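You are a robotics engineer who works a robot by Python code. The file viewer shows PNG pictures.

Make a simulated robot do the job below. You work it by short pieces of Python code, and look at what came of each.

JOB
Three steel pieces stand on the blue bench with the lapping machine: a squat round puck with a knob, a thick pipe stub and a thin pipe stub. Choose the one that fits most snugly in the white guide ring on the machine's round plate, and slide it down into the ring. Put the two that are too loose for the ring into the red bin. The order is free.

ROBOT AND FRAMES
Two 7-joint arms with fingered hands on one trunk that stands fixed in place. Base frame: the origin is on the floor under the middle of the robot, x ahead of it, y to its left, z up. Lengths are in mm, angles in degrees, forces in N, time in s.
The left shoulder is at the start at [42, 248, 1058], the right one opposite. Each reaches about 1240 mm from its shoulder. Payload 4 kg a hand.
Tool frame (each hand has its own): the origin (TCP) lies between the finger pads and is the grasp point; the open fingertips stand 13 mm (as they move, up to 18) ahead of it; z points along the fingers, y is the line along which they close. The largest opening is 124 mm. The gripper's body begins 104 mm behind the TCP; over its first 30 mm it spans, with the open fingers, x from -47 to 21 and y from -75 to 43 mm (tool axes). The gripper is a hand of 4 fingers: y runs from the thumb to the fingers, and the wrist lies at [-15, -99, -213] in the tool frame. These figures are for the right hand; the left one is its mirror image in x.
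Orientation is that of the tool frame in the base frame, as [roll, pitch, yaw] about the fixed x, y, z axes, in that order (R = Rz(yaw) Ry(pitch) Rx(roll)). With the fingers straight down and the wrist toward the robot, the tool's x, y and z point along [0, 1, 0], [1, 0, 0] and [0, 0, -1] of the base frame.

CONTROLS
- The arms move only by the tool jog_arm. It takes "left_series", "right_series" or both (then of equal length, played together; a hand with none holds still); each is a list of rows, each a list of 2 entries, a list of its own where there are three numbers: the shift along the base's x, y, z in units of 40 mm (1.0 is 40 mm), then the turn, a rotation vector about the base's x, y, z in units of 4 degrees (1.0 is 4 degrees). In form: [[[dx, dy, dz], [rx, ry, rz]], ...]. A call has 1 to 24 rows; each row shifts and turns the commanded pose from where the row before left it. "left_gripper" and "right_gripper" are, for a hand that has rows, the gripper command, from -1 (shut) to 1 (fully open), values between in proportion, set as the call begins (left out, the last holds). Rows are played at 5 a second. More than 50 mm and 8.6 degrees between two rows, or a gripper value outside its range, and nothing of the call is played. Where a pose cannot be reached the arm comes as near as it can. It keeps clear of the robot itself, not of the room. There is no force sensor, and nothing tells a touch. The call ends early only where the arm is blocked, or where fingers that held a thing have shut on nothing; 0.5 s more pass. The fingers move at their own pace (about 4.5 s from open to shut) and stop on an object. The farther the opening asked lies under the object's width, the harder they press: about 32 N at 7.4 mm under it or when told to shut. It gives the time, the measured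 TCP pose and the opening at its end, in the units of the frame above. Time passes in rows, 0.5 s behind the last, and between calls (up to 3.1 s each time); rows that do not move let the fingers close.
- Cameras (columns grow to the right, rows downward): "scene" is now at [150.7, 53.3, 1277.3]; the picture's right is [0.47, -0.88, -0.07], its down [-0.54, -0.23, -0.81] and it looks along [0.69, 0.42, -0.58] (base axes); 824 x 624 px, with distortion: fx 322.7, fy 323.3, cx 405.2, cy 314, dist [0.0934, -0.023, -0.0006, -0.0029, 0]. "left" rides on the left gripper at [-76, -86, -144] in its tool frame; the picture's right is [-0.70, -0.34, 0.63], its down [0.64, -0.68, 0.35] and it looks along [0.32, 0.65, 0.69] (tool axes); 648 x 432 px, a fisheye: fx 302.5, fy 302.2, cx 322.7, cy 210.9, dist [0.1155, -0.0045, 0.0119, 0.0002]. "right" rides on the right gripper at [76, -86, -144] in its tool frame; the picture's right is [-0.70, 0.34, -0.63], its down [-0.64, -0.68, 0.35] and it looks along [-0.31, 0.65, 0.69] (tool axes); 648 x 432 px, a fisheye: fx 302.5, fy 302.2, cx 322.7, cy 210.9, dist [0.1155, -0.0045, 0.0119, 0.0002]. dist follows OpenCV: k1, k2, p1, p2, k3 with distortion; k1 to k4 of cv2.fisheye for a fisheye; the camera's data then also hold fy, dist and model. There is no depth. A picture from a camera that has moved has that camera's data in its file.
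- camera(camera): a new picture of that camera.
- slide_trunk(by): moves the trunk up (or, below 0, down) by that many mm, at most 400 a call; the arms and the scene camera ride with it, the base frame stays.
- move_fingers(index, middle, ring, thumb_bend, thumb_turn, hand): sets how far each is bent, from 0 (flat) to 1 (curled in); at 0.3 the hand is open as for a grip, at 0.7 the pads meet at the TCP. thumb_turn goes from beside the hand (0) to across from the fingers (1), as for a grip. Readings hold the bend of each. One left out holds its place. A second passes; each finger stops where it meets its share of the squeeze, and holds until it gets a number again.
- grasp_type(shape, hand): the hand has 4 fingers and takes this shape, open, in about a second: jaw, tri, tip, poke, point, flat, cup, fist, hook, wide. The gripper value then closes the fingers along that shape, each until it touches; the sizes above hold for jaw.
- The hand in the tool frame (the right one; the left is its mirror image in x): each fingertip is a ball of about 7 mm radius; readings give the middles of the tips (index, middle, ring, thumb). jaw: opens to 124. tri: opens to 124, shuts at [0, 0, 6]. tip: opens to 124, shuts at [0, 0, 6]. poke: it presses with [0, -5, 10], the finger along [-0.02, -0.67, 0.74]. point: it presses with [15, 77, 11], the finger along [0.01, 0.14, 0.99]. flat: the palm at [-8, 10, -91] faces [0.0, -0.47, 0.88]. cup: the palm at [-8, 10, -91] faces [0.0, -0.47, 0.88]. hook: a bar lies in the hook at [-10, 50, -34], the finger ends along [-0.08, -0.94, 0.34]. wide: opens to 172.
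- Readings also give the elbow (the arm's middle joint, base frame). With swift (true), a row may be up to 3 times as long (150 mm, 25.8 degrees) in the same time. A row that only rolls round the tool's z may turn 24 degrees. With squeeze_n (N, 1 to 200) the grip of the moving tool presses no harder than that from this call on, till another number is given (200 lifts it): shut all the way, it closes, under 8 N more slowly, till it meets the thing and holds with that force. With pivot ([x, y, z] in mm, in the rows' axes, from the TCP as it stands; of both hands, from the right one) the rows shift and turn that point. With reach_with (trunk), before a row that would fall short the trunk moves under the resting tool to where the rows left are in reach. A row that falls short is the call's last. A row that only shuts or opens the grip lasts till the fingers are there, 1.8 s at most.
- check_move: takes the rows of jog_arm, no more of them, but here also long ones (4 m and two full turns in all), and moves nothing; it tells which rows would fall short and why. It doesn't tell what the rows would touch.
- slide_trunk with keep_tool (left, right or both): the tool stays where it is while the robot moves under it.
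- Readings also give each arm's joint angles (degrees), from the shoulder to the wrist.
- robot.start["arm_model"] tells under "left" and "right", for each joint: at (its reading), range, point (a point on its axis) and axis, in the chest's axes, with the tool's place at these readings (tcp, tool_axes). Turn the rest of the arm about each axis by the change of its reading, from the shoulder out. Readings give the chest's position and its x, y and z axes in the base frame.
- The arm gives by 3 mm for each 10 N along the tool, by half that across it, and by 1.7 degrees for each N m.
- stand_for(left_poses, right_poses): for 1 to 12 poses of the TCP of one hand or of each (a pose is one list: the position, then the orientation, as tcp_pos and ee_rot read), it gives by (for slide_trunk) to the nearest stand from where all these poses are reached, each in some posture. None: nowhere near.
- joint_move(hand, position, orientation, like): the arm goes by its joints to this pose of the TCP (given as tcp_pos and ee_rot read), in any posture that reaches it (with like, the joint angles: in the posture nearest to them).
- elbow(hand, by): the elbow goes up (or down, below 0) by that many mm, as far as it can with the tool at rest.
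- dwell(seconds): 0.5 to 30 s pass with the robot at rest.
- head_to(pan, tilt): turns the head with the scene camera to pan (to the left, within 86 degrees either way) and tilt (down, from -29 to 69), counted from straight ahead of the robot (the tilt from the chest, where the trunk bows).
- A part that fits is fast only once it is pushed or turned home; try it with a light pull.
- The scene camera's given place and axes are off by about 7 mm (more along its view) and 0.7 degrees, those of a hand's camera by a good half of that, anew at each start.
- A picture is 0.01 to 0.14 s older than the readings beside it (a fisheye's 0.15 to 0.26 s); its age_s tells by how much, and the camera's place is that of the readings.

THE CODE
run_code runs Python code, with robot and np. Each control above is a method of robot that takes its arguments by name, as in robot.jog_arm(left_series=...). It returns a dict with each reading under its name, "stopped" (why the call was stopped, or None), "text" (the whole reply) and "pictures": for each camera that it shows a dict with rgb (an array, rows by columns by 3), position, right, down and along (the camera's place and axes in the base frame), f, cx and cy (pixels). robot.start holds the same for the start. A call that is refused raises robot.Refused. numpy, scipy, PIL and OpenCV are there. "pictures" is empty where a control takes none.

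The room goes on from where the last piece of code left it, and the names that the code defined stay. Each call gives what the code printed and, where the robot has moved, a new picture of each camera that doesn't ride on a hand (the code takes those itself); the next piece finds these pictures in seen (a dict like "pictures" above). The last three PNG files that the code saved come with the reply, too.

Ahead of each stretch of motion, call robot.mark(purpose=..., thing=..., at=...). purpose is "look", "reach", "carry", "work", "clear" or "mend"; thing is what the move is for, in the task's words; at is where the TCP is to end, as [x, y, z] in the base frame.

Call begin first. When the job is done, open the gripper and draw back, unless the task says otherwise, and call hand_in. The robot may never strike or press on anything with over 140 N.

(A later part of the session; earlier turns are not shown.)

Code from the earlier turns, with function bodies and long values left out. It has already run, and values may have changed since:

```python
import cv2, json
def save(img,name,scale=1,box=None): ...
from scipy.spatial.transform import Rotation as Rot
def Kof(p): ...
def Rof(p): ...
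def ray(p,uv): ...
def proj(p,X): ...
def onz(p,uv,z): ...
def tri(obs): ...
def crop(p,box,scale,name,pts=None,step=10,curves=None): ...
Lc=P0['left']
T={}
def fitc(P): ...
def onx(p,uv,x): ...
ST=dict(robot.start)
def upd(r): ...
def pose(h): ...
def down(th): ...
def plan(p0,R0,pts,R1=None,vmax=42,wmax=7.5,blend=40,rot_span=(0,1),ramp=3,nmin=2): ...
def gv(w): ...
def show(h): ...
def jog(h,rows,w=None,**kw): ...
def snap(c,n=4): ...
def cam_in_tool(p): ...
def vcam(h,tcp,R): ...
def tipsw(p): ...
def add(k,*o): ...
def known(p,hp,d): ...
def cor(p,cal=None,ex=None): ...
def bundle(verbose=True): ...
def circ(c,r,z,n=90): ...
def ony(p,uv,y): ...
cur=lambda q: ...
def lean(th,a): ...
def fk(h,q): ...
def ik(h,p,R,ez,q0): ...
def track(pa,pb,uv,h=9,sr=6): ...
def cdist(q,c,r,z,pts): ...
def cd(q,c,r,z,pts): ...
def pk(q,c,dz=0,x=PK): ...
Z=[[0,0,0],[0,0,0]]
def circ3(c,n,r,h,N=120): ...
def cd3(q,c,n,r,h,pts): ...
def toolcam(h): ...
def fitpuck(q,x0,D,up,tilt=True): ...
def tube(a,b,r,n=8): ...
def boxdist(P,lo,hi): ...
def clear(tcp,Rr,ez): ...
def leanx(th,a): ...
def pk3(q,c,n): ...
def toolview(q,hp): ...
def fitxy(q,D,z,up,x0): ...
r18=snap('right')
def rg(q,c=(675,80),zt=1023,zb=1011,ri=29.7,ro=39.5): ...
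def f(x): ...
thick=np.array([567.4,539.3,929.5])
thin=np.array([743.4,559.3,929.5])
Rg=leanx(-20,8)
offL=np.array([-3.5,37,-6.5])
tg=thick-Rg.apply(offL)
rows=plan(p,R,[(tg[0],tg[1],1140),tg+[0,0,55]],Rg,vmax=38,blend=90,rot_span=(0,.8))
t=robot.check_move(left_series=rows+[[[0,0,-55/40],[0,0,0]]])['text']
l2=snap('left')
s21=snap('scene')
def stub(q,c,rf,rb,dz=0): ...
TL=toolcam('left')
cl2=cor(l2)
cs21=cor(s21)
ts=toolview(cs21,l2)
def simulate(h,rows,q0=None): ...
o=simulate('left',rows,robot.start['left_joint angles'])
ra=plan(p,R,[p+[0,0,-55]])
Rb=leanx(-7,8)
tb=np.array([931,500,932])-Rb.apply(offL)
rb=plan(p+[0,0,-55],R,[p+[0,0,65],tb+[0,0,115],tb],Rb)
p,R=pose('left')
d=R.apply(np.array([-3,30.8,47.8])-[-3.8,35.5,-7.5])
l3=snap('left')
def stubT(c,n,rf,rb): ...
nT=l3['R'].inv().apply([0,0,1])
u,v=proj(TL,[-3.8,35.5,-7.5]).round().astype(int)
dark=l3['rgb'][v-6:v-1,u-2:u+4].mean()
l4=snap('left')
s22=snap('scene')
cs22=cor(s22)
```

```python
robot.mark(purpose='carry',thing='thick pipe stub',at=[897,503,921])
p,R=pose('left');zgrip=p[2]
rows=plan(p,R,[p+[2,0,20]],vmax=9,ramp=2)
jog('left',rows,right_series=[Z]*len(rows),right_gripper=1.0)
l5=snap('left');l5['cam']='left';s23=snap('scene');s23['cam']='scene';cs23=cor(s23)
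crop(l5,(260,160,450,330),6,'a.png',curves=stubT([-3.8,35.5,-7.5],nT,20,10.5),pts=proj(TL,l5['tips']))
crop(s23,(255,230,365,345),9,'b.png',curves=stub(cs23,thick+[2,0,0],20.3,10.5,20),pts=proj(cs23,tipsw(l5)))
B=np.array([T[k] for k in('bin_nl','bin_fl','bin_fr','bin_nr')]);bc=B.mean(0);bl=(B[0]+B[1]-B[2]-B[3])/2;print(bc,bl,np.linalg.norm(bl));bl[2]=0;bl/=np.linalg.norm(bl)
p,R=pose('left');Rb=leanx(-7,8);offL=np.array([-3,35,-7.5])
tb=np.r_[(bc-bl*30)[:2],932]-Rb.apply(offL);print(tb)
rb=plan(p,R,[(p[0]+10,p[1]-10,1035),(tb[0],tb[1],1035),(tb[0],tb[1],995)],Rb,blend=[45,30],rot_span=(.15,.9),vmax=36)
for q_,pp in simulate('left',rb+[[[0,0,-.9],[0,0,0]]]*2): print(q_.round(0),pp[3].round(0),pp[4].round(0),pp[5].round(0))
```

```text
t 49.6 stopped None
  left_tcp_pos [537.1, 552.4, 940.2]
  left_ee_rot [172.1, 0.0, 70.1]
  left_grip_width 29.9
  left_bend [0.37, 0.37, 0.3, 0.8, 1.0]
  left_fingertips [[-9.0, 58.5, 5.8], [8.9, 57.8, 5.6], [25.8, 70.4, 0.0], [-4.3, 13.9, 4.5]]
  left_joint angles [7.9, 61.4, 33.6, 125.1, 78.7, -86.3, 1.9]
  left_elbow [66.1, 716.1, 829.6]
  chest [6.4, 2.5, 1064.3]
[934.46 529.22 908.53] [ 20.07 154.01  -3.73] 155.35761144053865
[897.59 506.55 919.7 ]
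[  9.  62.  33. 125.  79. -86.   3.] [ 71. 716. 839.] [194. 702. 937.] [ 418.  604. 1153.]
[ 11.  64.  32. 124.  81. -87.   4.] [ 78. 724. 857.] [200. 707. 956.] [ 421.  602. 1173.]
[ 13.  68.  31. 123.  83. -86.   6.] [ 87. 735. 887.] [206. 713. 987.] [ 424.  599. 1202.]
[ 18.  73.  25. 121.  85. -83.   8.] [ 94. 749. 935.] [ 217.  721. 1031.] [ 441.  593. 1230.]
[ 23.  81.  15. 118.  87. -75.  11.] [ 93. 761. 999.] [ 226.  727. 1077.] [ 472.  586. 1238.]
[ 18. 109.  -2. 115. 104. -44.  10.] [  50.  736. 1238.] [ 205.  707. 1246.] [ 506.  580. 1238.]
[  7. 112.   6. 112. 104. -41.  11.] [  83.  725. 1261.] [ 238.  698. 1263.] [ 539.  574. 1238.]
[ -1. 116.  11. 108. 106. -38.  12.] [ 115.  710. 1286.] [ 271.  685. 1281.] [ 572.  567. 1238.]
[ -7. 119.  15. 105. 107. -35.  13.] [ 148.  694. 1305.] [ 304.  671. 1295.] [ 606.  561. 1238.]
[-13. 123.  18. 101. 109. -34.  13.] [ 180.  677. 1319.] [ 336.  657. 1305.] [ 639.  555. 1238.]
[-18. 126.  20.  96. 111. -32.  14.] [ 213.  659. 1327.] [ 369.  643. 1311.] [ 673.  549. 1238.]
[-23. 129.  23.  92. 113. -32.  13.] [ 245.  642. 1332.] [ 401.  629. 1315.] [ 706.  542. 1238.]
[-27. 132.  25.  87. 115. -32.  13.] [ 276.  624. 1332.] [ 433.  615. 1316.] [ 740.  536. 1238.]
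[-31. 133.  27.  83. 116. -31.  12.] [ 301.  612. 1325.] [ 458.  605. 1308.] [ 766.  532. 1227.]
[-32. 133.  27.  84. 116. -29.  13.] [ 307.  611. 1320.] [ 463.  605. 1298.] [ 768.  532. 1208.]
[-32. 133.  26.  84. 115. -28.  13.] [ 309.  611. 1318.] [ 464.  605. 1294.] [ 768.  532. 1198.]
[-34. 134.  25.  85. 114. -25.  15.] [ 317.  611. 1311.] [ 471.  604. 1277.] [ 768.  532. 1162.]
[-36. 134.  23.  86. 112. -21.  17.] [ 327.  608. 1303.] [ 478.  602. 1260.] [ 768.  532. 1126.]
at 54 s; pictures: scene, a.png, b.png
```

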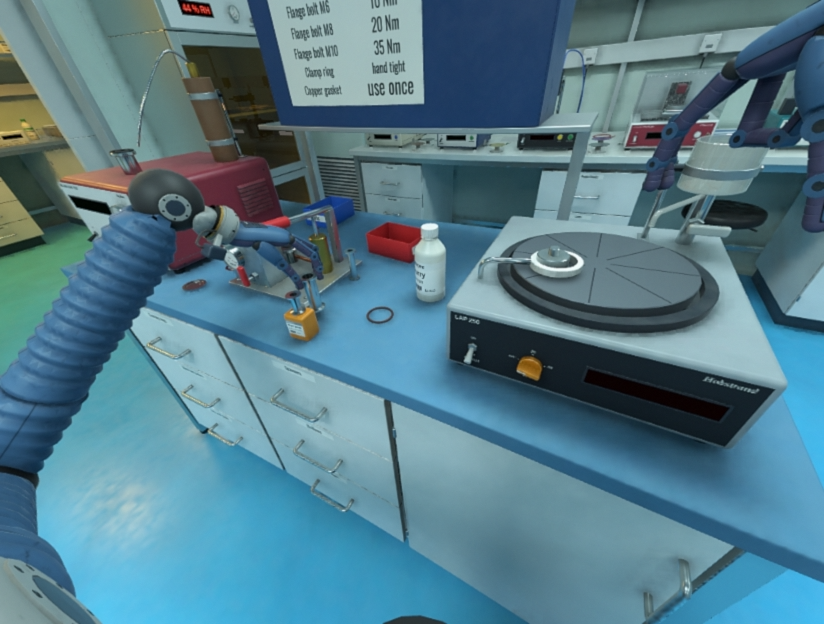

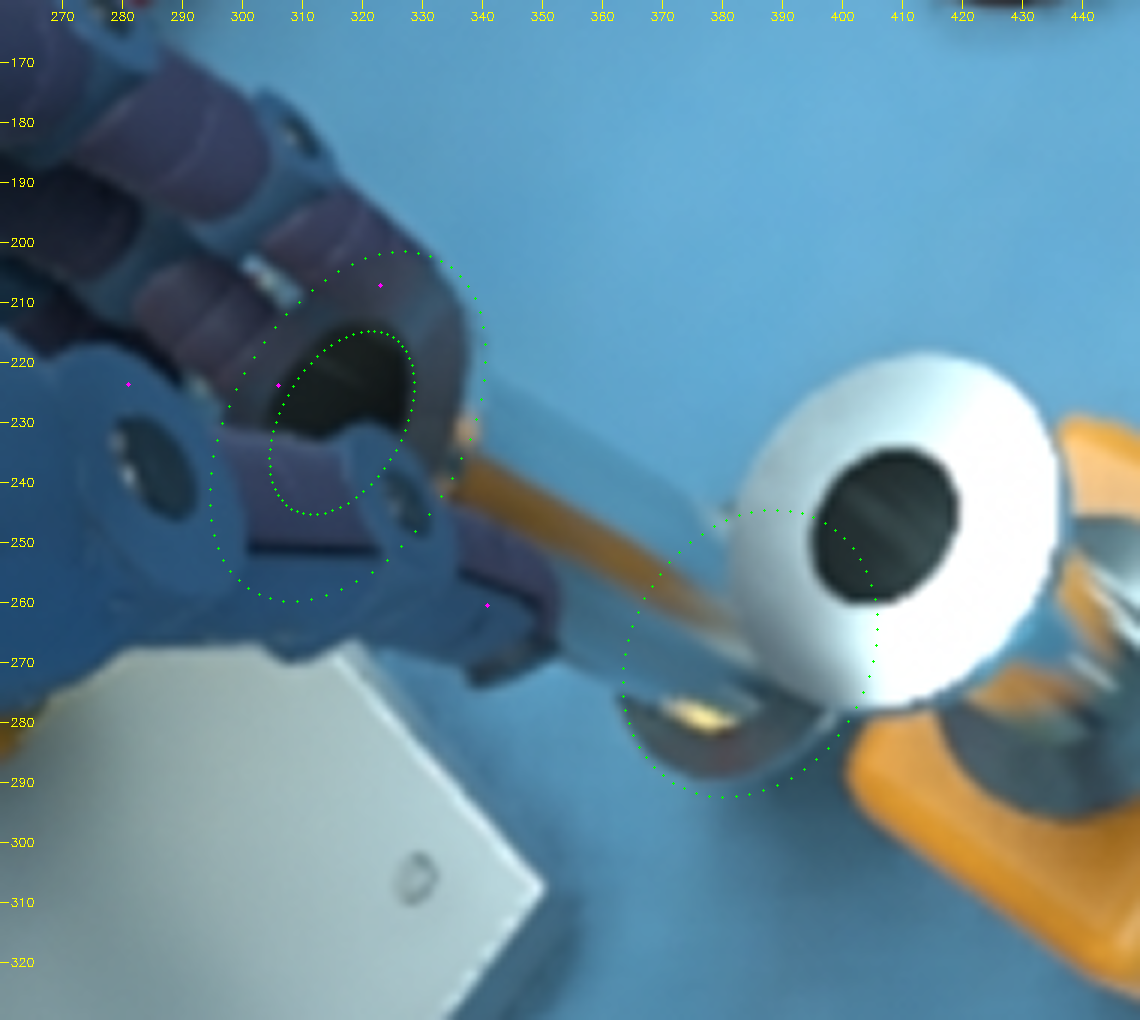

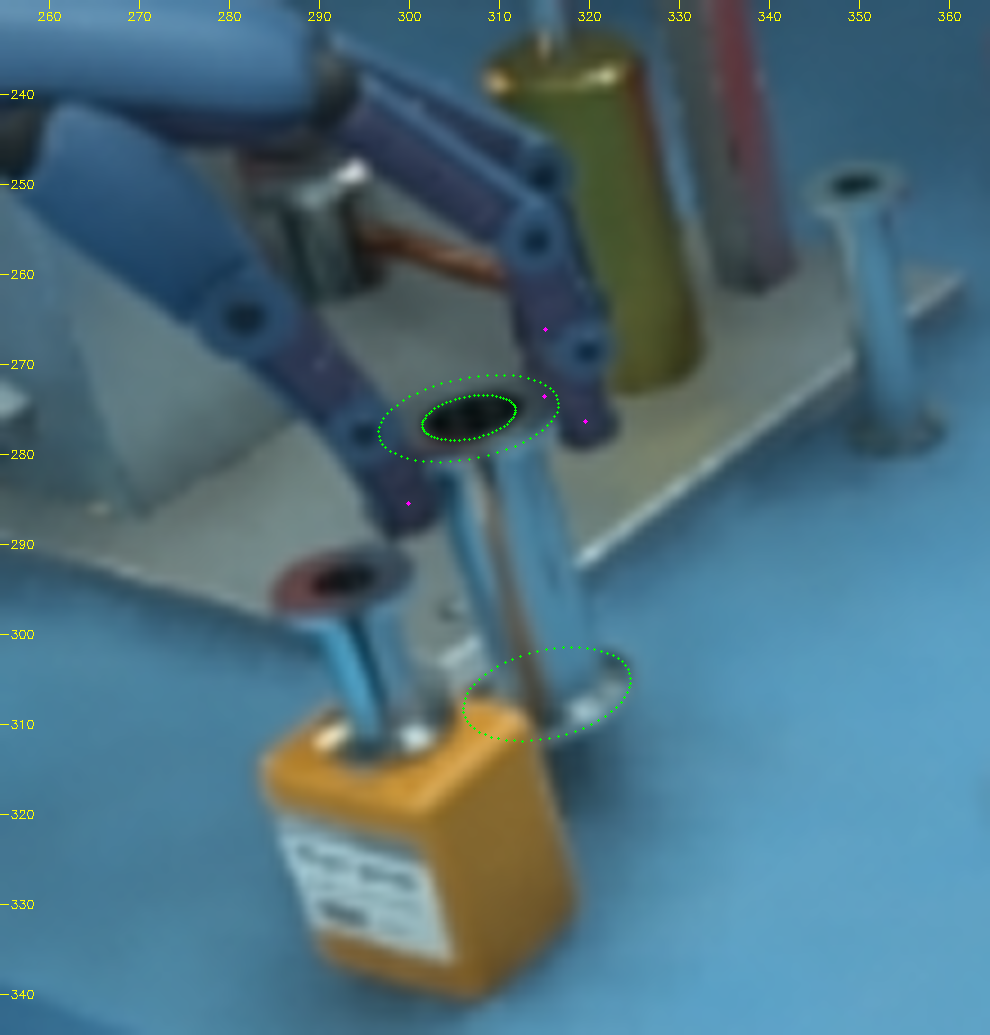

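```python
p,R=pose('left')
def rep(rows,q0=None,every=2):
    o=simulate('left',rows,q0);E=np.array([pp[3] for _,pp in o]);print(' n',len(rows),'max elbow step',np.linalg.norm(np.diff(E,axis=0),axis=1).max().round(0))
    for q_,pp in o[::every]+[o[-1]]: print('   ',q_.round(0),pp[3].round(0),pp[4].round(0))
    return o[-1][0]
for th,zc in ((-7,1002),(8,1002),(20,1002)):
    Rb=leanx(th,8);tb=np.r_[(bc-bl*30)[:2],932]-Rb.apply(offL)
    rb=plan(p,R,[(p[0]+8,p[1]-3,975),(660,505,zc),(tb[0],tb[1],zc),(tb[0],tb[1],zc-10)],Rb,blend=[20,50,10],rot_span=(.1,.6),vmax=36)
    print(th,zc);rep(rb+[[[0,0,-.9],[0,0,0]]]*2)
```

```text
-7 1002
 n 16 max elbow step 63.0
    [  9.  63.  33. 125.  79. -86.   3.] [ 72. 717. 840.] [195. 702. 937.]
    [ 15.  69.  25. 122.  81. -82.   7.] [ 93. 738. 897.] [219. 712. 988.]
    [ 39.  78.  -6. 118.  79. -73.  17.] [126. 755. 987.] [ 262.  712. 1055.]
    [ 55.  67. -17. 111.  69. -82.  19.] [219. 720. 939.] [ 348.  682. 1022.]
    [ 63.  59. -23. 103.  62. -84.  17.] [285. 686. 925.] [ 414.  656. 1010.]
    [ 69.  53. -27.  92.  58. -83.  12.] [341. 650. 926.] [ 474.  632. 1008.]
    [ 73.  48. -29.  84.  56. -82.   9.] [377. 623. 933.] [ 514.  613. 1011.]
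    [ 69.  49. -29.  85.  55. -78.   9.] [365. 626. 912.] [507. 615. 982.]
    [ 66.  49. -29.  86.  55. -76.   9.] [354. 628. 896.] [499. 617. 959.]
8 1002
 n 16 max elbow step 72.0
    [  9.  63.  33. 125.  79. -86.   3.] [ 72. 717. 840.] [195. 702. 937.]
    [ 15.  69.  25. 123.  80. -82.   9.] [ 92. 738. 898.] [218. 711. 989.]
    [ 41.  79.  -9. 119.  74. -74.  25.] [126. 756. 995.] [ 261.  708. 1062.]
    [ 57.  66. -20. 114.  60. -86.  31.] [228. 717. 940.] [ 353.  670. 1023.]
    [ 64.  58. -26. 105.  51. -89.  32.] [295. 680. 927.] [ 422.  639. 1012.]
    [ 70.  52. -29.  95.  47. -88.  28.] [349. 644. 927.] [ 480.  614. 1010.]
    [ 73.  48. -32.  87.  45. -86.  25.] [384. 617. 933.] [ 519.  595. 1012.]
    [ 70.  48. -32.  88.  44. -83.  26.] [371. 621. 913.] [511. 597. 983.]
    [ 67.  49. -32.  89.  43. -80.  27.] [360. 623. 897.] [503. 600. 960.]
20 1002
 n 16 max elbow step 77.0
    [  9.  63.  33. 125.  79. -86.   3.] [ 72. 717. 840.] [195. 702. 937.]
    [ 15.  70.  25. 123.  79. -82.  10.] [ 92. 739. 899.] [218. 711. 990.]
    [ 44.  79. -12. 121.  70. -76.  31.] [129. 755. 997.] [ 263.  704. 1063.]
    [ 59.  65. -22. 115.  53. -92.  40.] [240. 712. 940.] [ 363.  658. 1024.]
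    [ 66.  57. -29. 106.  44. -96.  43.] [311. 672. 928.] [ 435.  623. 1014.]
    [ 71.  51. -32.  96.  40. -94.  39.] [362. 635. 931.] [ 491.  597. 1013.]
    [ 75.  46. -34.  88.  37. -91.  36.] [395. 608. 937.] [ 529.  578. 1015.]
    [ 71.  47. -35.  89.  36. -88.  38.] [383. 611. 916.] [521. 580. 986.]
    [ 68.  47. -35.  90.  35. -85.  39.] [372. 615. 900.] [514. 582. 963.]
at 54 s; pictures: none, as the robot has not moved
```

```python
p,R=pose('left');q=np.array(ST['left_joint angles']);pf,Rf,_=fk('left',q)
Rb=leanx(-7,8);tb=np.r_[(bc-bl*30)[:2],932]-Rb.apply(offL)
rb=plan(p,R,[(p[0]+8,p[1]-3,1000),(680,510,1025),(tb[0],tb[1],1025),(tb[0],tb[1],995)],Rb,blend=[30,50,25],rot_span=(.1,.7),vmax=36)
qq=q.copy()
for ez in range(860,1221,20):
    qq=ik('left',pf,Rf,ez,qq)
    if ez in(1000,1060,1120,1180):
        print(ez,qq.round(0),fk('left',qq)[2][3].round(0));rep(rb+[[[0,0,-.9],[0,0,0]]]*2,qq,4)
```

```text
1000 [-43.  77.  68. 125.  89. -62.   5.] [ -15.  760. 1000.]
 n 17 max elbow step 39.0
    [-42.  78.  69. 125.  89. -63.   5.] [ -11.  761. 1003.] [ 136.  734. 1052.]
    [-42.  90.  69. 118.  88. -63.  15.] [  77.  765. 1075.] [ 221.  726. 1124.]
    [-46. 106.  67. 104.  84. -56.  24.] [ 194.  735. 1152.] [ 344.  694. 1182.]
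    [-53. 120.  67.  84.  90. -50.  20.] [ 303.  678. 1188.] [ 458.  654. 1206.]
    [-58. 120.  64.  86.  85. -42.  23.] [ 311.  681. 1158.] [ 467.  656. 1153.]
    [-58. 120.  64.  86.  85. -42.  23.] [ 311.  681. 1158.] [ 467.  656. 1153.]
1060 [-76.  78.  96. 125.  92. -55.   5.] [ -30.  762. 1060.]
 n 17 max elbow step 38.0
    [-76.  79.  97. 125.  93. -56.   5.] [ -26.  763. 1060.] [ 126.  735. 1093.]
    [-74.  90. 101. 118.  88. -63.  15.] [  77.  765. 1074.] [ 222.  726. 1123.]
    [-74. 105. 100. 104.  79. -64.  23.] [ 211.  738. 1090.] [ 356.  696. 1137.]
    [-75. 119.  99.  84.  78. -62.  18.] [ 321.  684. 1099.] [ 471.  658. 1140.]
    [-81. 118.  97.  86.  75. -54.  20.] [ 316.  688. 1067.] [ 471.  661. 1086.]
    [-81. 118.  97.  86.  75. -54.  20.] [ 316.  688. 1067.] [ 471.  661. 1086.]
1120 [-106.   76.  121.  125.   96.  -47.    4.] [ -39.  757. 1120.]
 n 17 max elbow step 48.0
    [-106.   76.  122.  125.   96.  -48.    4.] [ -36.  758. 1119.] [ 119.  732. 1134.]
    [-104.   90.  131.  118.   88.  -63.   15.] [  77.  765. 1073.] [ 222.  726. 1123.]
    [-99. 109. 131. 104.  74. -73.  21.] [ 233.  729. 1026.] [ 372.  689. 1091.]
    [-94. 123. 128.  84.  68. -73.  14.] [ 347.  665. 1017.] [ 490.  645. 1079.]
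    [-101.  122.  127.   86.   66.  -65.   16.] [331. 672. 981.] [ 481.  649. 1022.]
    [-101.  122.  127.   86.   66.  -65.   16.] [331. 672. 981.] [ 481.  649. 1022.]
1180 [-126.   71.  136.  125.  100.  -40.    2.] [ -41.  746. 1180.]
 n 17 max elbow step 82.0
    [-126.   72.  137.  125.  101.  -41.    2.] [ -41.  747. 1179.] [ 116.  724. 1176.]
    [-129.   90.  157.  118.   88.  -63.   15.] [  78.  765. 1071.] [ 222.  726. 1121.]
    [-113.  116.  152.  104.   68.  -81.   18.] [262. 707. 962.] [ 393.  674. 1045.]
    [-103.  129.  145.   84.   60.  -81.   10.] [371. 636. 961.] [ 508.  623. 1038.]
    [-111.  128.  145.   86.   58.  -73.   11.] [348. 642. 919.] [494. 627. 976.]
    [-111.  128.  145.   86.   58.  -73.   11.] [348. 642. 919.] [494. 627. 976.]
at 54 s; pictures: none, as the robot has not moved
```

```python
offT=np.array([-2,32,-7.5]);Rt=leanx(-3,8)
tt=thin-Rt.apply(offT);tb2=np.r_[(bc+bl*36)[:2],932]-Rb.apply(offT)
rest=rb+plan(np.r_[tb[:2],995],Rb,[tb])+plan(tb,Rb,[tb+[0,0,65],tt+[0,0,65],tt],Rt,blend=25)+plan(tt,Rt,[tt+[0,0,90],tb2+[0,0,90],tb2],Rb,blend=25)+plan(tb2,Rb,[tb2+[0,0,80],(740,500,1080)])
Hd=np.linspace([551,645,1036],[794,644,1015],30)
qq=q.copy()
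for ez in range(860,1001,20):
    qq=ik('left',pf,Rf,ez,qq)
    if ez in(880,920,960,1000):
        o=simulate('left',rest,qq);E=np.array([pp[3] for _,pp in o]);Q=np.array([a for a,_ in o])
        cl=min(np.linalg.norm(np.linspace(pp[4],pp[5],20)[:,None]-Hd,axis=2).min() for _,pp in o)
        print(ez,qq.round(0),'step',np.linalg.norm(np.diff(E,axis=0),axis=1).max().round(0),'q1',Q[:,0].min().round(0),'q2',Q[:,1].max().round(0),'q6',Q[:,5].max().round(0),'handle',cl.round(0),E[-1].round(0))
```

```text
880 [ -2.  67.  38. 125.  82. -79.   3.] step 79.0 q1 -43.0 q2 129.0 q6 -27.0 handle 105.0 [ 160.  695. 1297.]
920 [-12.  71.  44. 125.  84. -73.   4.] step 56.0 q1 -46.0 q2 127.0 q6 -31.0 handle 101.0 [ 167.  712. 1256.]
960 [-25.  75.  54. 125.  87. -67.   4.] step 49.0 q1 -51.0 q2 124.0 q6 -36.0 handle 97.0 [ 178.  725. 1213.]
1000 [-43.  77.  68. 125.  89. -62.   5.] step 43.0 q1 -60.0 q2 121.0 q6 -41.0 handle 94.0 [ 191.  733. 1169.]
at 54 s; pictures: none, as the robot has not moved
```

```python
robot.mark(purpose='carry',thing='thick pipe stub',at=tb.round().tolist())
upd(robot.elbow(hand='left',by=110));show('left')
p,R=pose('left')
rb=plan(p,R,[(p[0]+8,p[1]-3,1000),(680,510,1025),(tb[0],tb[1],1025),(tb[0],tb[1],990)],Rb,blend=[30,50,25],rot_span=(.1,.7),vmax=36)
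t=robot.check_move(left_series=rb+[[[0,0,-70/40],[0,0,0]]])['text'];print(t);assert t.startswith('every')
jog('left',rb)
l6=snap('left');l6['cam']='left';s24=snap('scene');s24['cam']='scene';cs24=cor(s24);cl6=cor(l6)
crop(l6,(240,130,500,380),4.5,'a.png',step=20,curves=stubT([-3.8,35.5,-7.5],nT,20,10.5),pts=proj(cl6,B))
crop(s24,(330,150,450,280),8,'b.png',pts=proj(cs24,B))
```

```text
t 56.3 stopped None
  left_tcp_pos [537.0, 552.2, 939.8]
  left_ee_rot [172.0, 0.1, 70.1]
  left_grip_width 29.9
  left_bend [0.37, 0.37, 0.3, 0.8, 1.0]
  left_fingertips [[-9.0, 58.5, 5.8], [8.9, 57.8, 5.6], [25.8, 70.4, 0.0], [-4.3, 13.9, 4.5]]
  left_joint angles [-17.0, 72.9, 47.7, 125.2, 85.2, -70.6, 4.2]
  left_elbow [9.3, 752.5, 934.9]
  chest [6.5, 2.5, 1063.4]
every row is in reach
left fingertips at the last pose, as now bent (base frame): [[955.0, 491.0, 922.0], [957.0, 509.0, 922.0], [970.0, 524.0, 930.0], [912.0, 501.0, 917.0]]
t 61.0 stopped None
  left_tcp_pos [898.5, 506.4, 990.1]
  left_ee_rot [172.1, -0.1, 82.9]
  left_grip_width 29.9
  left_bend [0.37, 0.37, 0.3, 0.8, 1.0]
  left_fingertips [[-9.5, 57.9, 7.0], [8.9, 57.8, 5.6], [25.8, 70.4, 0.0], [-4.3, 13.9, 4.5]]
  left_joint angles [-41.0, 125.1, 44.9, 84.3, 99.1, -38.7, 19.1]
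  left_elbow [304.9, 658.6, 1248.9]
  chest [9.6, 1.3, 1063.0]
at 66 s; pictures: scene, a.png, b.png
```

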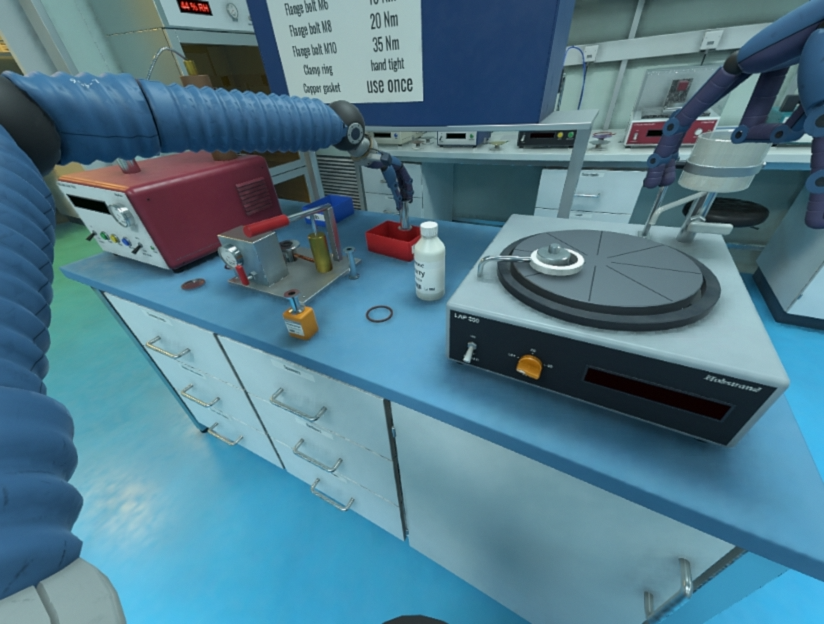

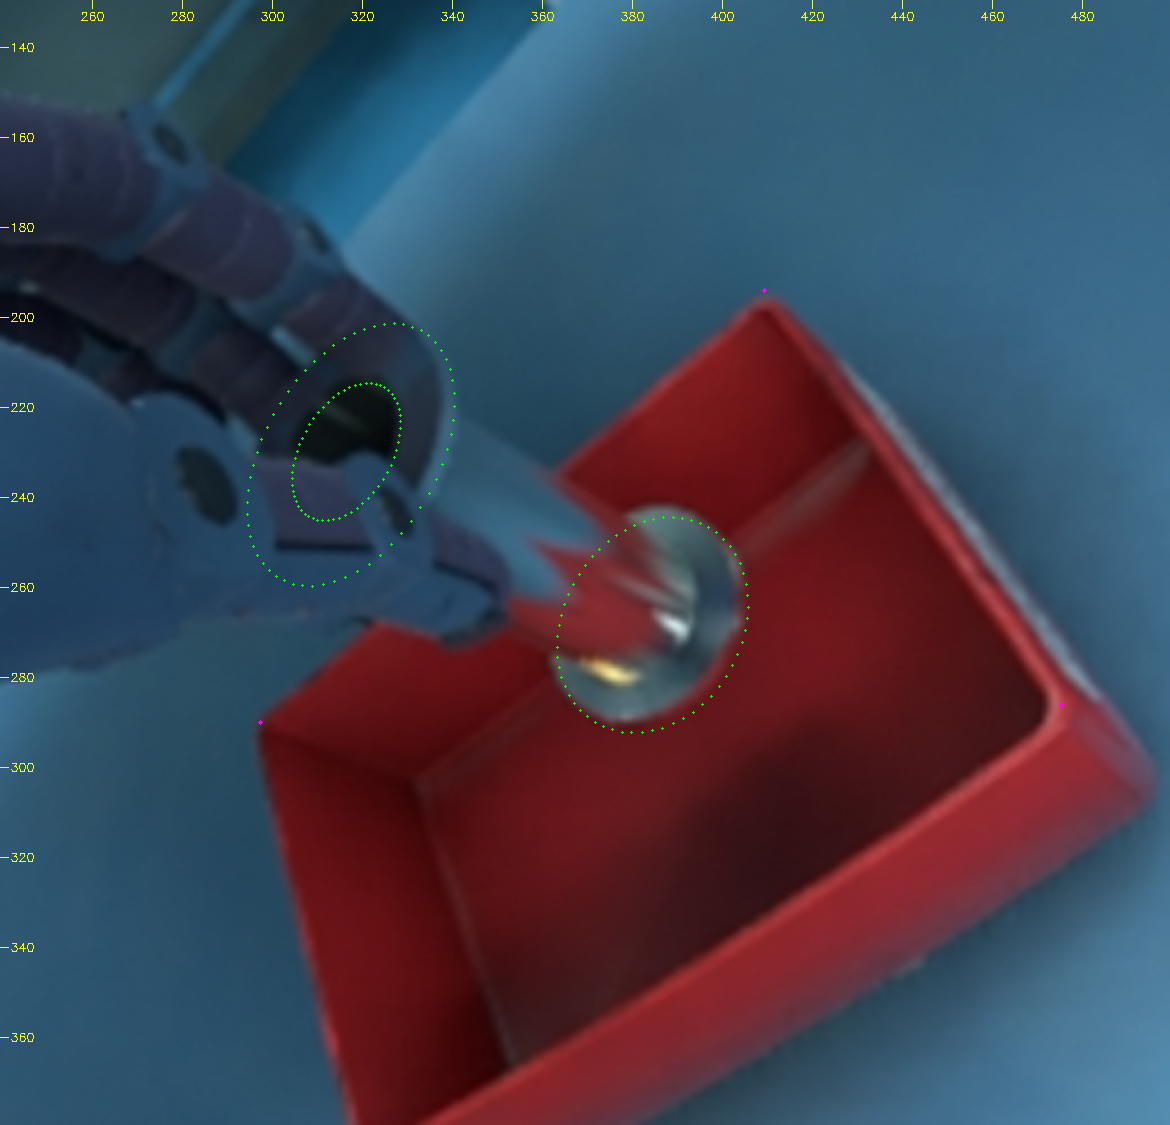

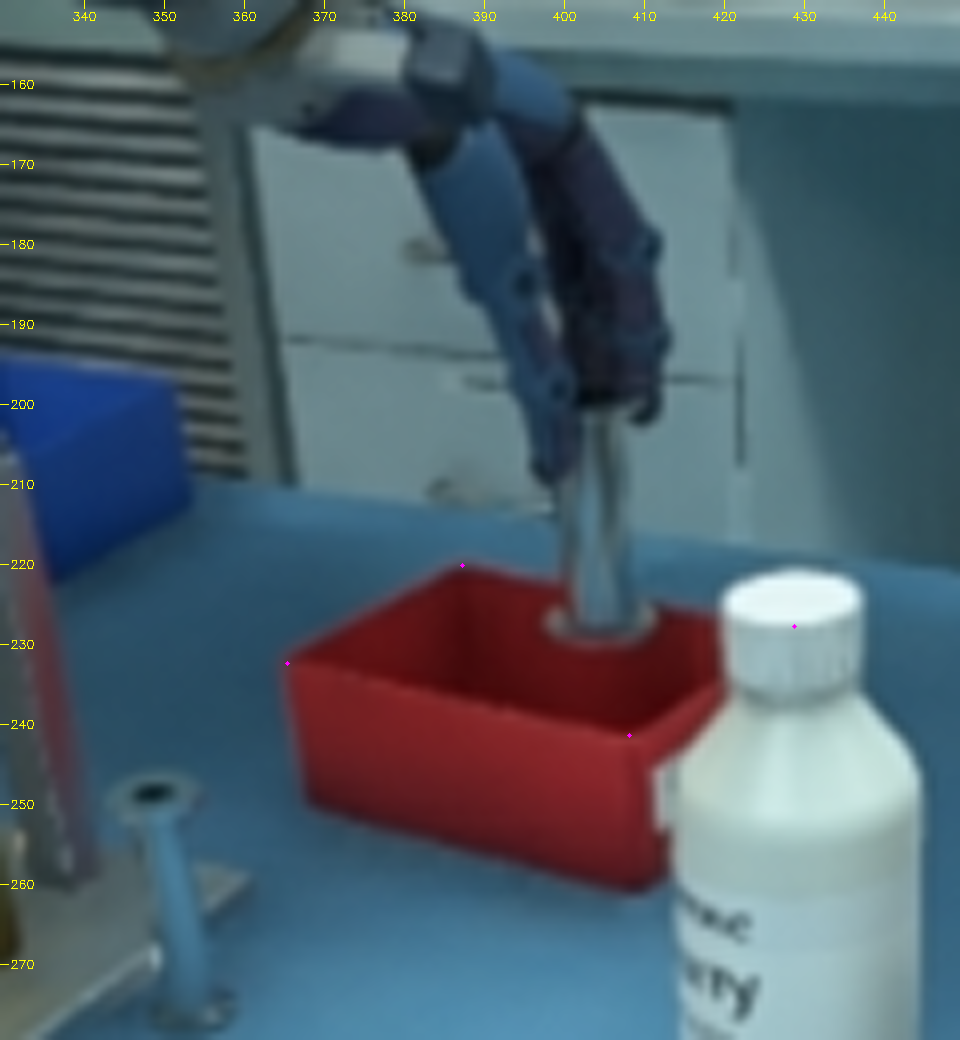

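```python
p,R=pose('left')
jog('left',plan(p,R,[(tb[0],tb[1],920.7)],vmax=20,ramp=3))
l7=snap('left',2);l7['cam']='left'
robot.mark(purpose='clear',thing='thick pipe stub',at=[round(tb[0])-4,round(tb[1]),975])
upd(robot.move_fingers(hand='left',index=.28,middle=.28,thumb_bend=.76));show('left')
l8=snap('left',2);l8['cam']='left';s25=snap('scene',2);s25['cam']='scene'
crop(l7,(260,160,450,330),6,'a.png',curves=stubT([-3.8,35.5,-7.5],nT,20,10.5))
crop(l8,(260,160,450,330),6,'b.png',curves=stubT([-3.8,35.5,-7.5],nT,20,10.5))
crop(s25,(350,170,440,270),10,'c.png')
```

```text
t 69.2 stopped None
  left_tcp_pos [898.0, 506.5, 924.5]
  left_ee_rot [171.9, -0.1, 82.8]
  left_grip_width 29.9
  left_bend [0.36, 0.37, 0.3, 0.8, 1.0]
  left_fingertips [[-9.4, 58.2, 6.3], [8.9, 58.9, 5.7], [25.8, 70.4, 0.0], [-4.3, 13.9, 4.5]]
  left_joint angles [-44.3, 124.9, 42.3, 86.0, 94.9, -32.7, 23.0]
  left_elbow [311.3, 659.6, 1224.6]
  chest [8.4, 2.1, 1063.1]
t 72.5 stopped None
  left_tcp_pos [897.8, 506.7, 920.6]
  left_ee_rot [172.2, -0.2, 82.9]
  left_grip_width 45.2
  left_bend [0.28, 0.28, 0.3, 0.83, 1.0]
  left_fingertips [[-8.3, 71.9, 3.9], [9.0, 72.7, 4.9], [25.8, 70.4, 0.0], [-3.1, 11.0, 5.7]]
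  left_joint angles [-44.4, 125.0, 42.3, 85.9, 95.0, -32.8, 22.9]
  left_elbow [314.1, 658.6, 1225.9]
  chest [8.9, 2.3, 1063.0]
at 75 s; pictures: scene, a.png, b.png, c.png
```

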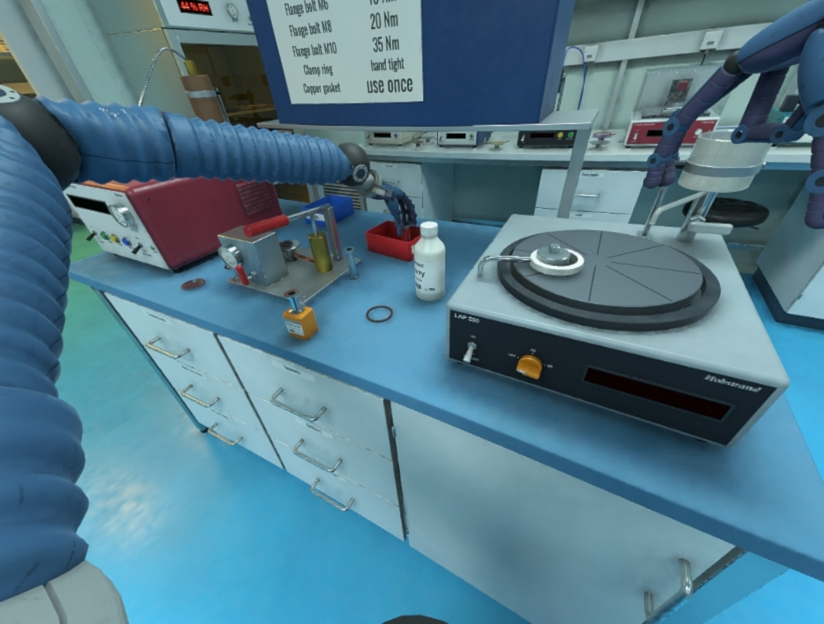

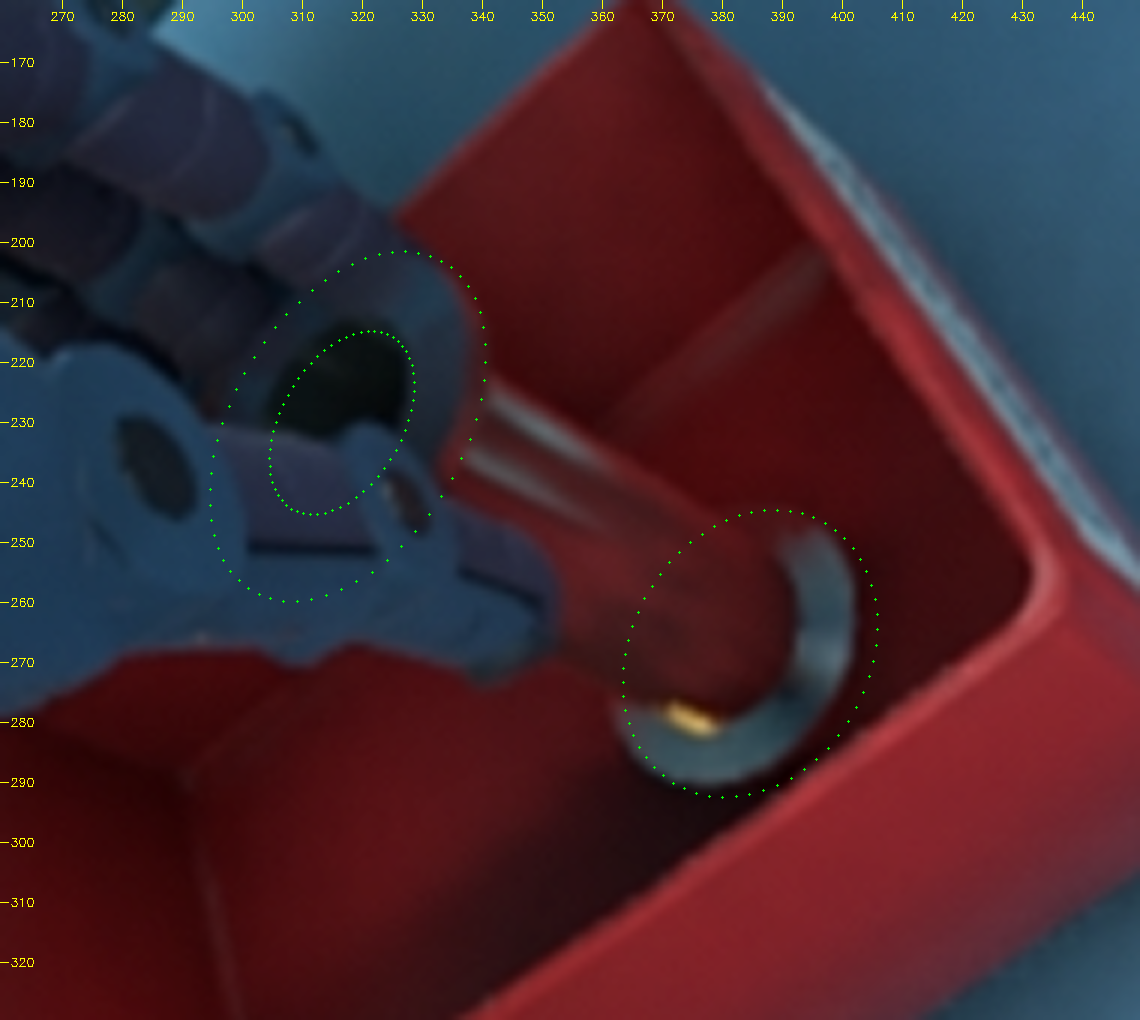

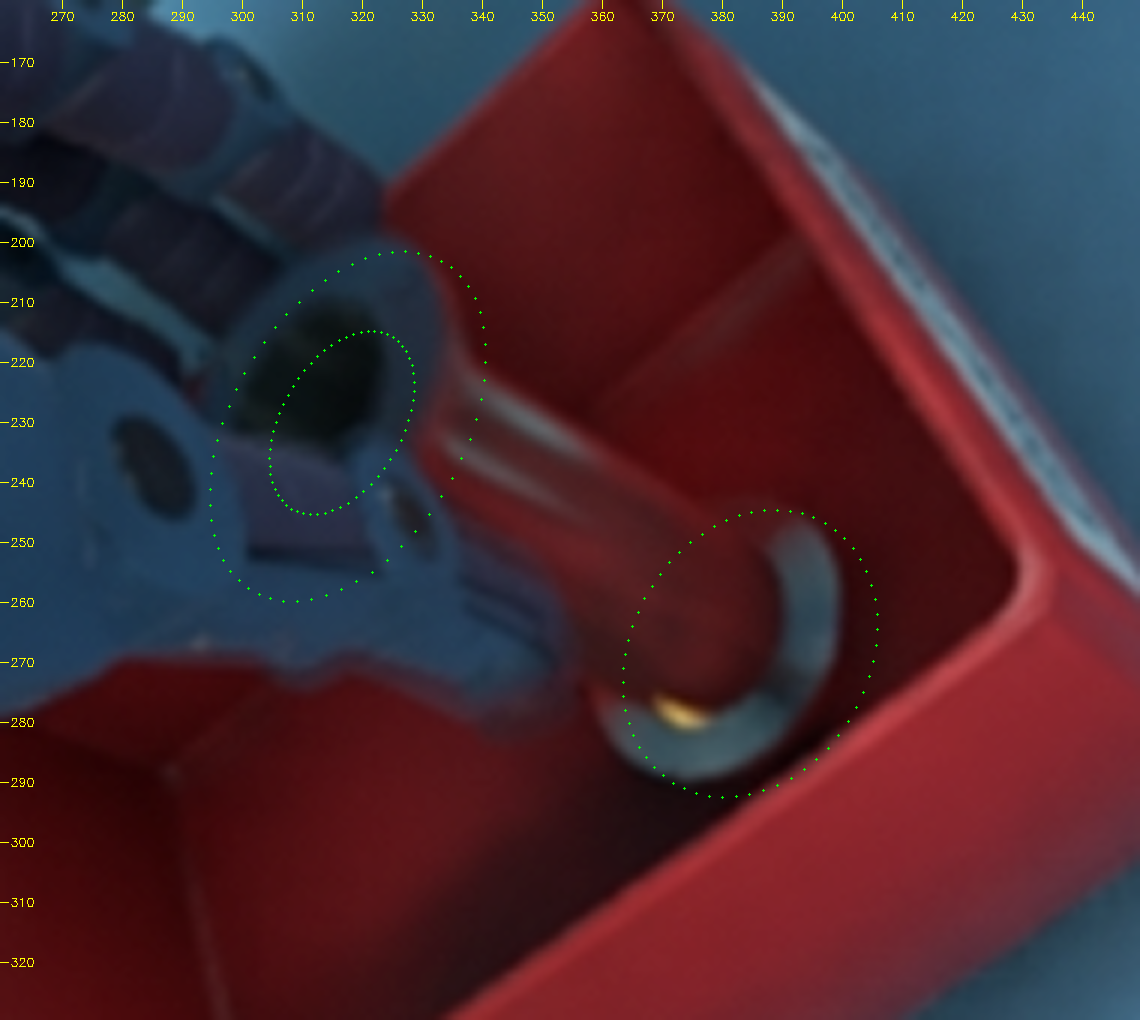

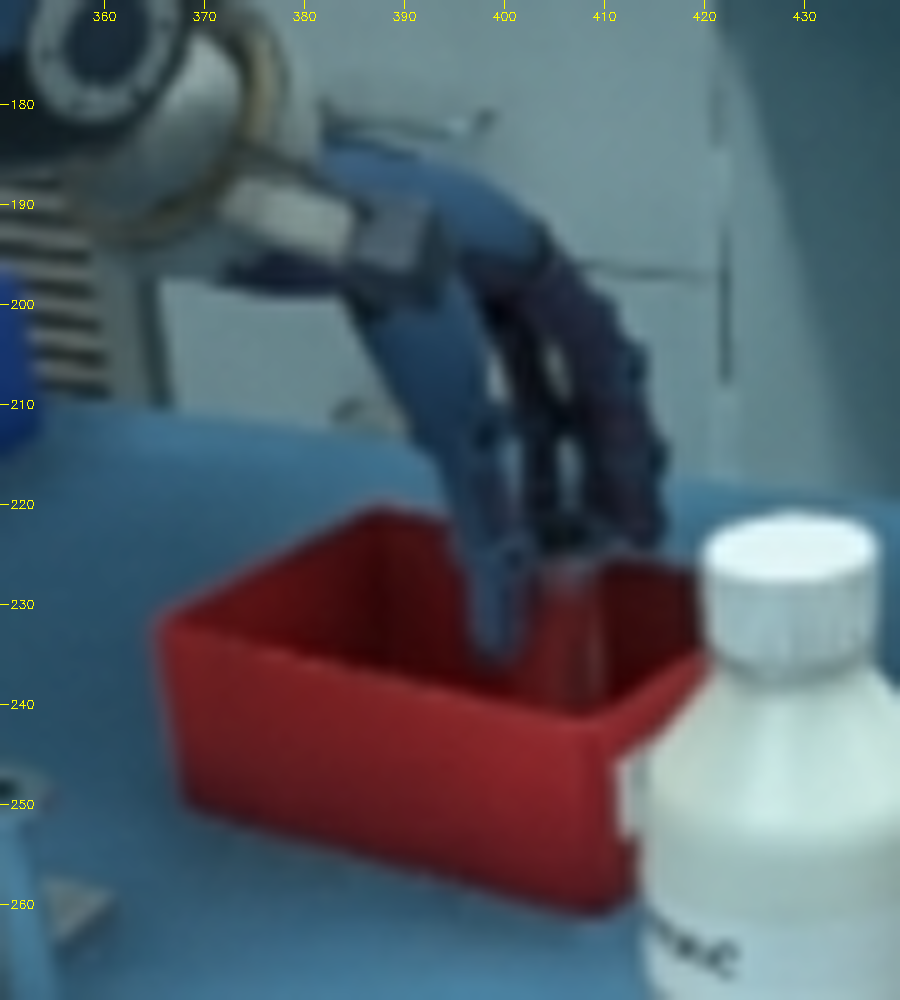

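```python
thin=np.array([743.7,559.8,929.5]);offT=np.array([-2,34,-7.5]);tt=thin-Rt.apply(offT);print(tt)
robot.mark(purpose='reach',thing='thin pipe stub',at=tt.round().tolist())
p,R=pose('left')
rows=[[[-2.5/40,0,2/40],[0,0,0]]]+plan(p+[-2.5,0,2],R,[p+[-4,0,75],tt+[0,0,78],tt+[0,0,48]],Rt,blend=[35,20],rot_span=(.3,.9),vmax=32)
jog('left',rows)
l9=snap('left',1);l9['cam']='left';s26=snap('scene',1);s26['cam']='scene';cl9=cor(l9);cs26=cor(s26)
crop(l9,(260,160,450,330),6,'a.png',curves=stub(cl9,thin,15,6.5,-1),pts=proj(TL,l9['tips']))
crop(s26,(300,175,440,290),8,'b.png',curves=stub(cs26,thin,15,6.5,-1)[:1],pts=proj(cs26,tipsw(l9)))
print(cam_in_tool(l9)[0])
```

```text
[711.22 563.5  917.34]
t 78.4 stopped None
  left_tcp_pos [711.1, 563.9, 966.8]
  left_ee_rot [171.6, 0.3, 87.2]
  left_grip_width 50.6
  left_bend [0.28, 0.28, 0.3, 0.78, 1.0]
  left_fingertips [[-8.3, 71.9, 3.9], [9.0, 72.7, 4.9], [25.8, 70.4, 0.0], [-2.7, 6.8, 5.8]]
  left_joint angles [-21.6, 100.8, 36.4, 109.0, 79.9, -50.4, 29.5]
  left_elbow [128.5, 751.1, 1143.1]
  chest [8.1, 1.8, 1063.1]
[ -73.81  -87.33 -143.51]
at 80 s; pictures: scene, a.png, b.png
```

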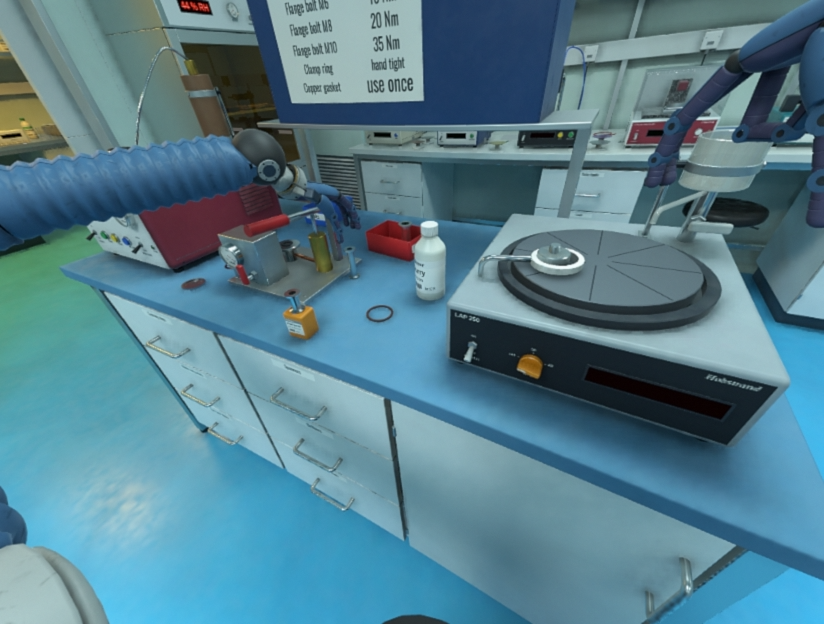

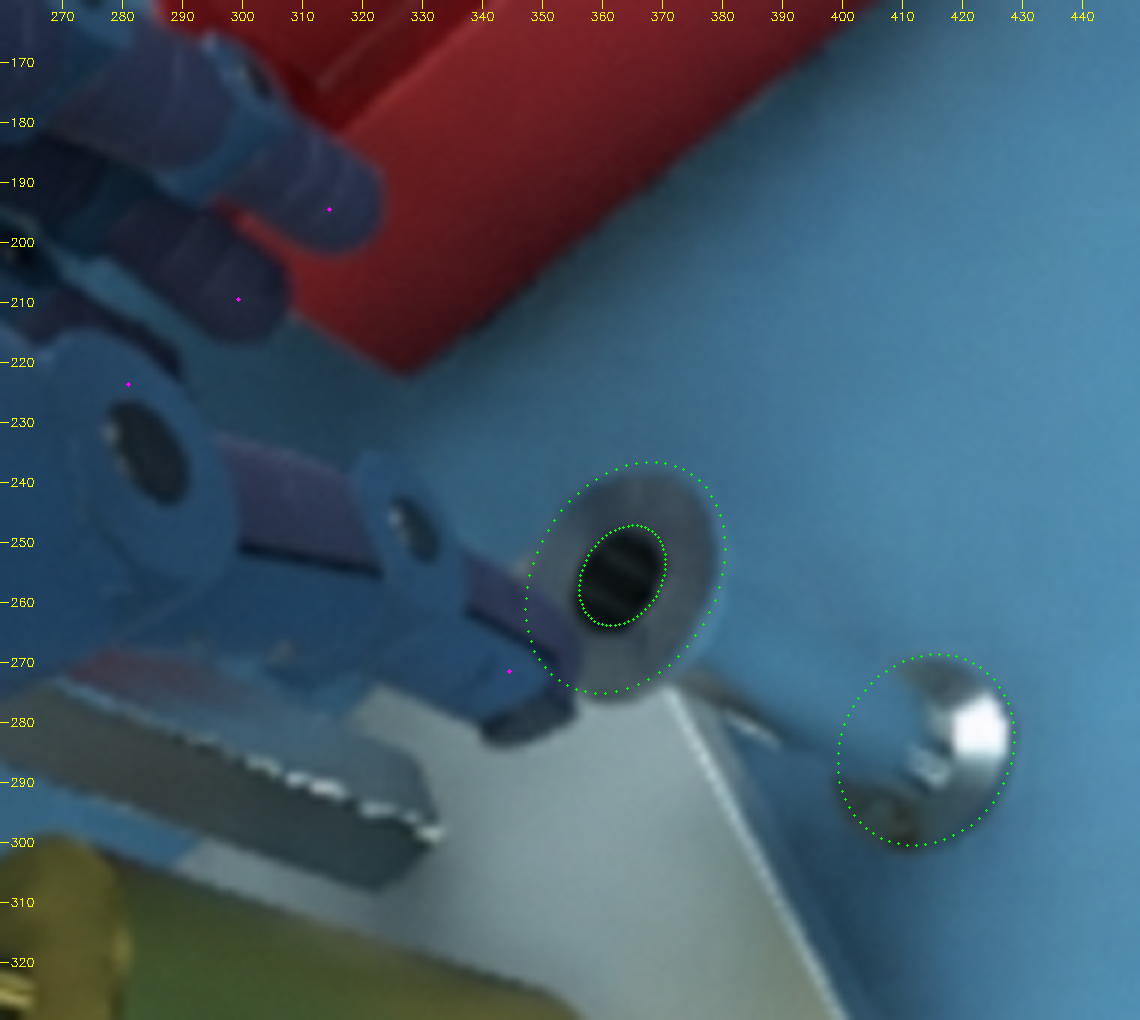

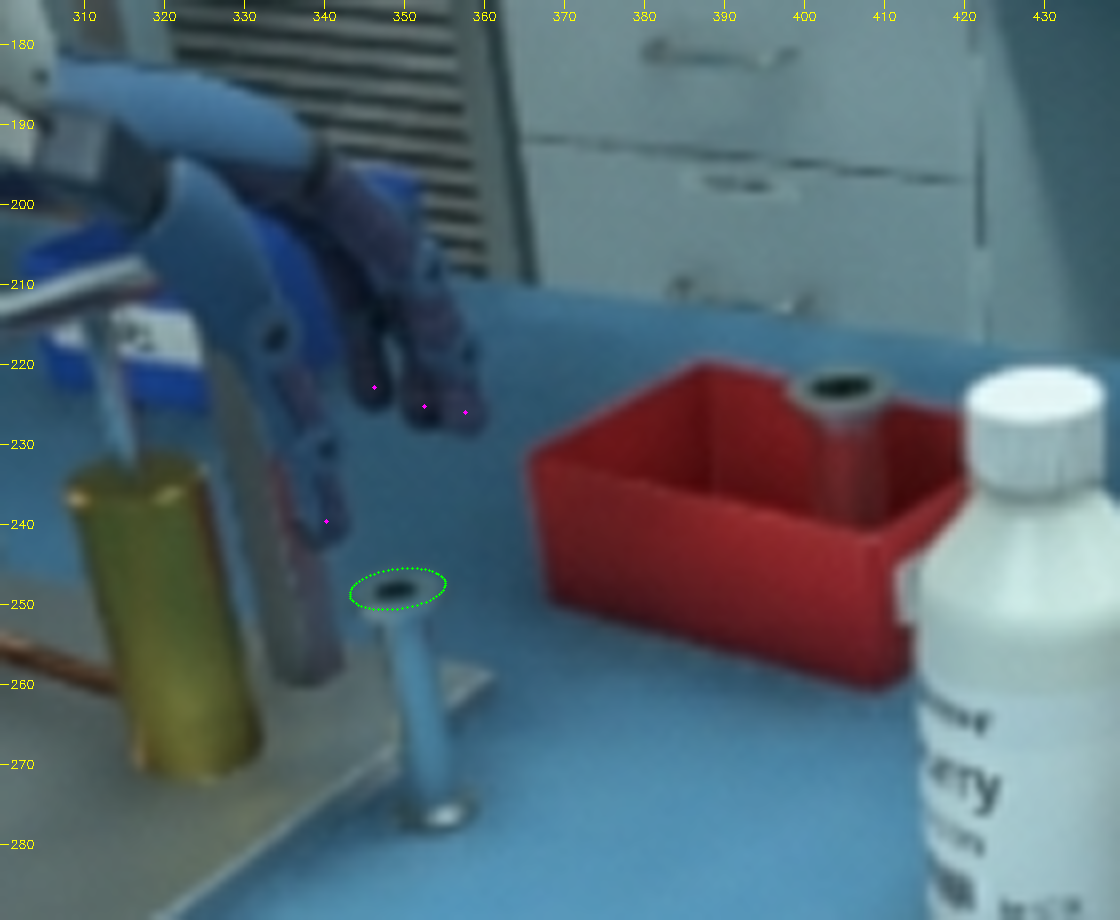

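```python
p,R=pose('left')
ts=toolview(cs26,l9);print(tri([(TL,(362.6,256.6)),(ts,(348.8,248.2))]))
d_=ray(TL,(362.6,256.6));o_=TL['position'];up=R.inv().apply([0,0,1]);Xs=o_+d_*((929.3-966.3)-o_@up)/(d_@up);print(Xs)
offT=np.array([-2,33,-6.5]);d=R.apply(Xs-offT);print(d)
jog('left',plan(p,R,[p+d],vmax=17,ramp=2))
l10=snap('left',1);l10['cam']='left'
crop(l10,(260,160,450,330),6,'a.png',curves=stubT(offT,up,15,6.5),pts=proj(TL,l10['tips']))
u,v=proj(TL,offT).round().astype(int);dark=cv2.blur(l10['rgb'].mean(2),(3,3))[v-7:v+3,u-4:u+5].min();print('bore brightness',dark)
if dark<35:
    upd(robot.move_fingers(hand='left',index=.50,middle=.50,thumb_bend=.805));show('left')
l11=snap('left',1);l11['cam']='left'
crop(l11,(260,160,450,330),6,'b.png',curves=stubT(offT,up,15,6.5),pts=proj(TL,l11['tips']))
```

```text
(array([-3.37, 26.3 , 40.43]), [np.float64(1.4243357802794951), np.float64(1.424335780279513)])
[-3.56 28.35 41.61]
[  2.33  -1.93 -48.26]
t 83.1 stopped None
  left_tcp_pos [713.7, 562.4, 917.6]
  left_ee_rot [171.8, 0.3, 87.0]
  left_grip_width 50.6
  left_bend [0.28, 0.28, 0.3, 0.78, 1.0]
  left_fingertips [[-8.3, 71.9, 3.9], [9.0, 72.7, 4.9], [25.8, 70.4, 0.0], [-2.7, 6.8, 5.8]]
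  left_joint angles [-26.0, 100.3, 35.9, 109.7, 76.0, -46.6, 31.9]
  left_elbow [132.5, 757.6, 1134.5]
  chest [6.7, 1.8, 1062.4]
bore brightness 13.000000000000156
t 85.5 stopped None
  left_tcp_pos [713.9, 562.1, 918.0]
  left_ee_rot [171.7, 0.1, 87.0]
  left_grip_width 18.1
  left_bend [0.45, 0.44, 0.3, 0.79, 1.0]
  left_fingertips [[-8.9, 43.9, 6.4], [9.0, 45.9, 5.1], [25.8, 70.4, 0.0], [-4.1, 10.8, 4.7]]
  left_joint angles [-26.0, 100.3, 35.9, 109.7, 76.0, -46.6, 31.9]
  left_elbow [132.5, 757.6, 1134.5]
  chest [6.8, 1.7, 1062.4]
at 86 s; pictures: scene, a.png, b.png
```

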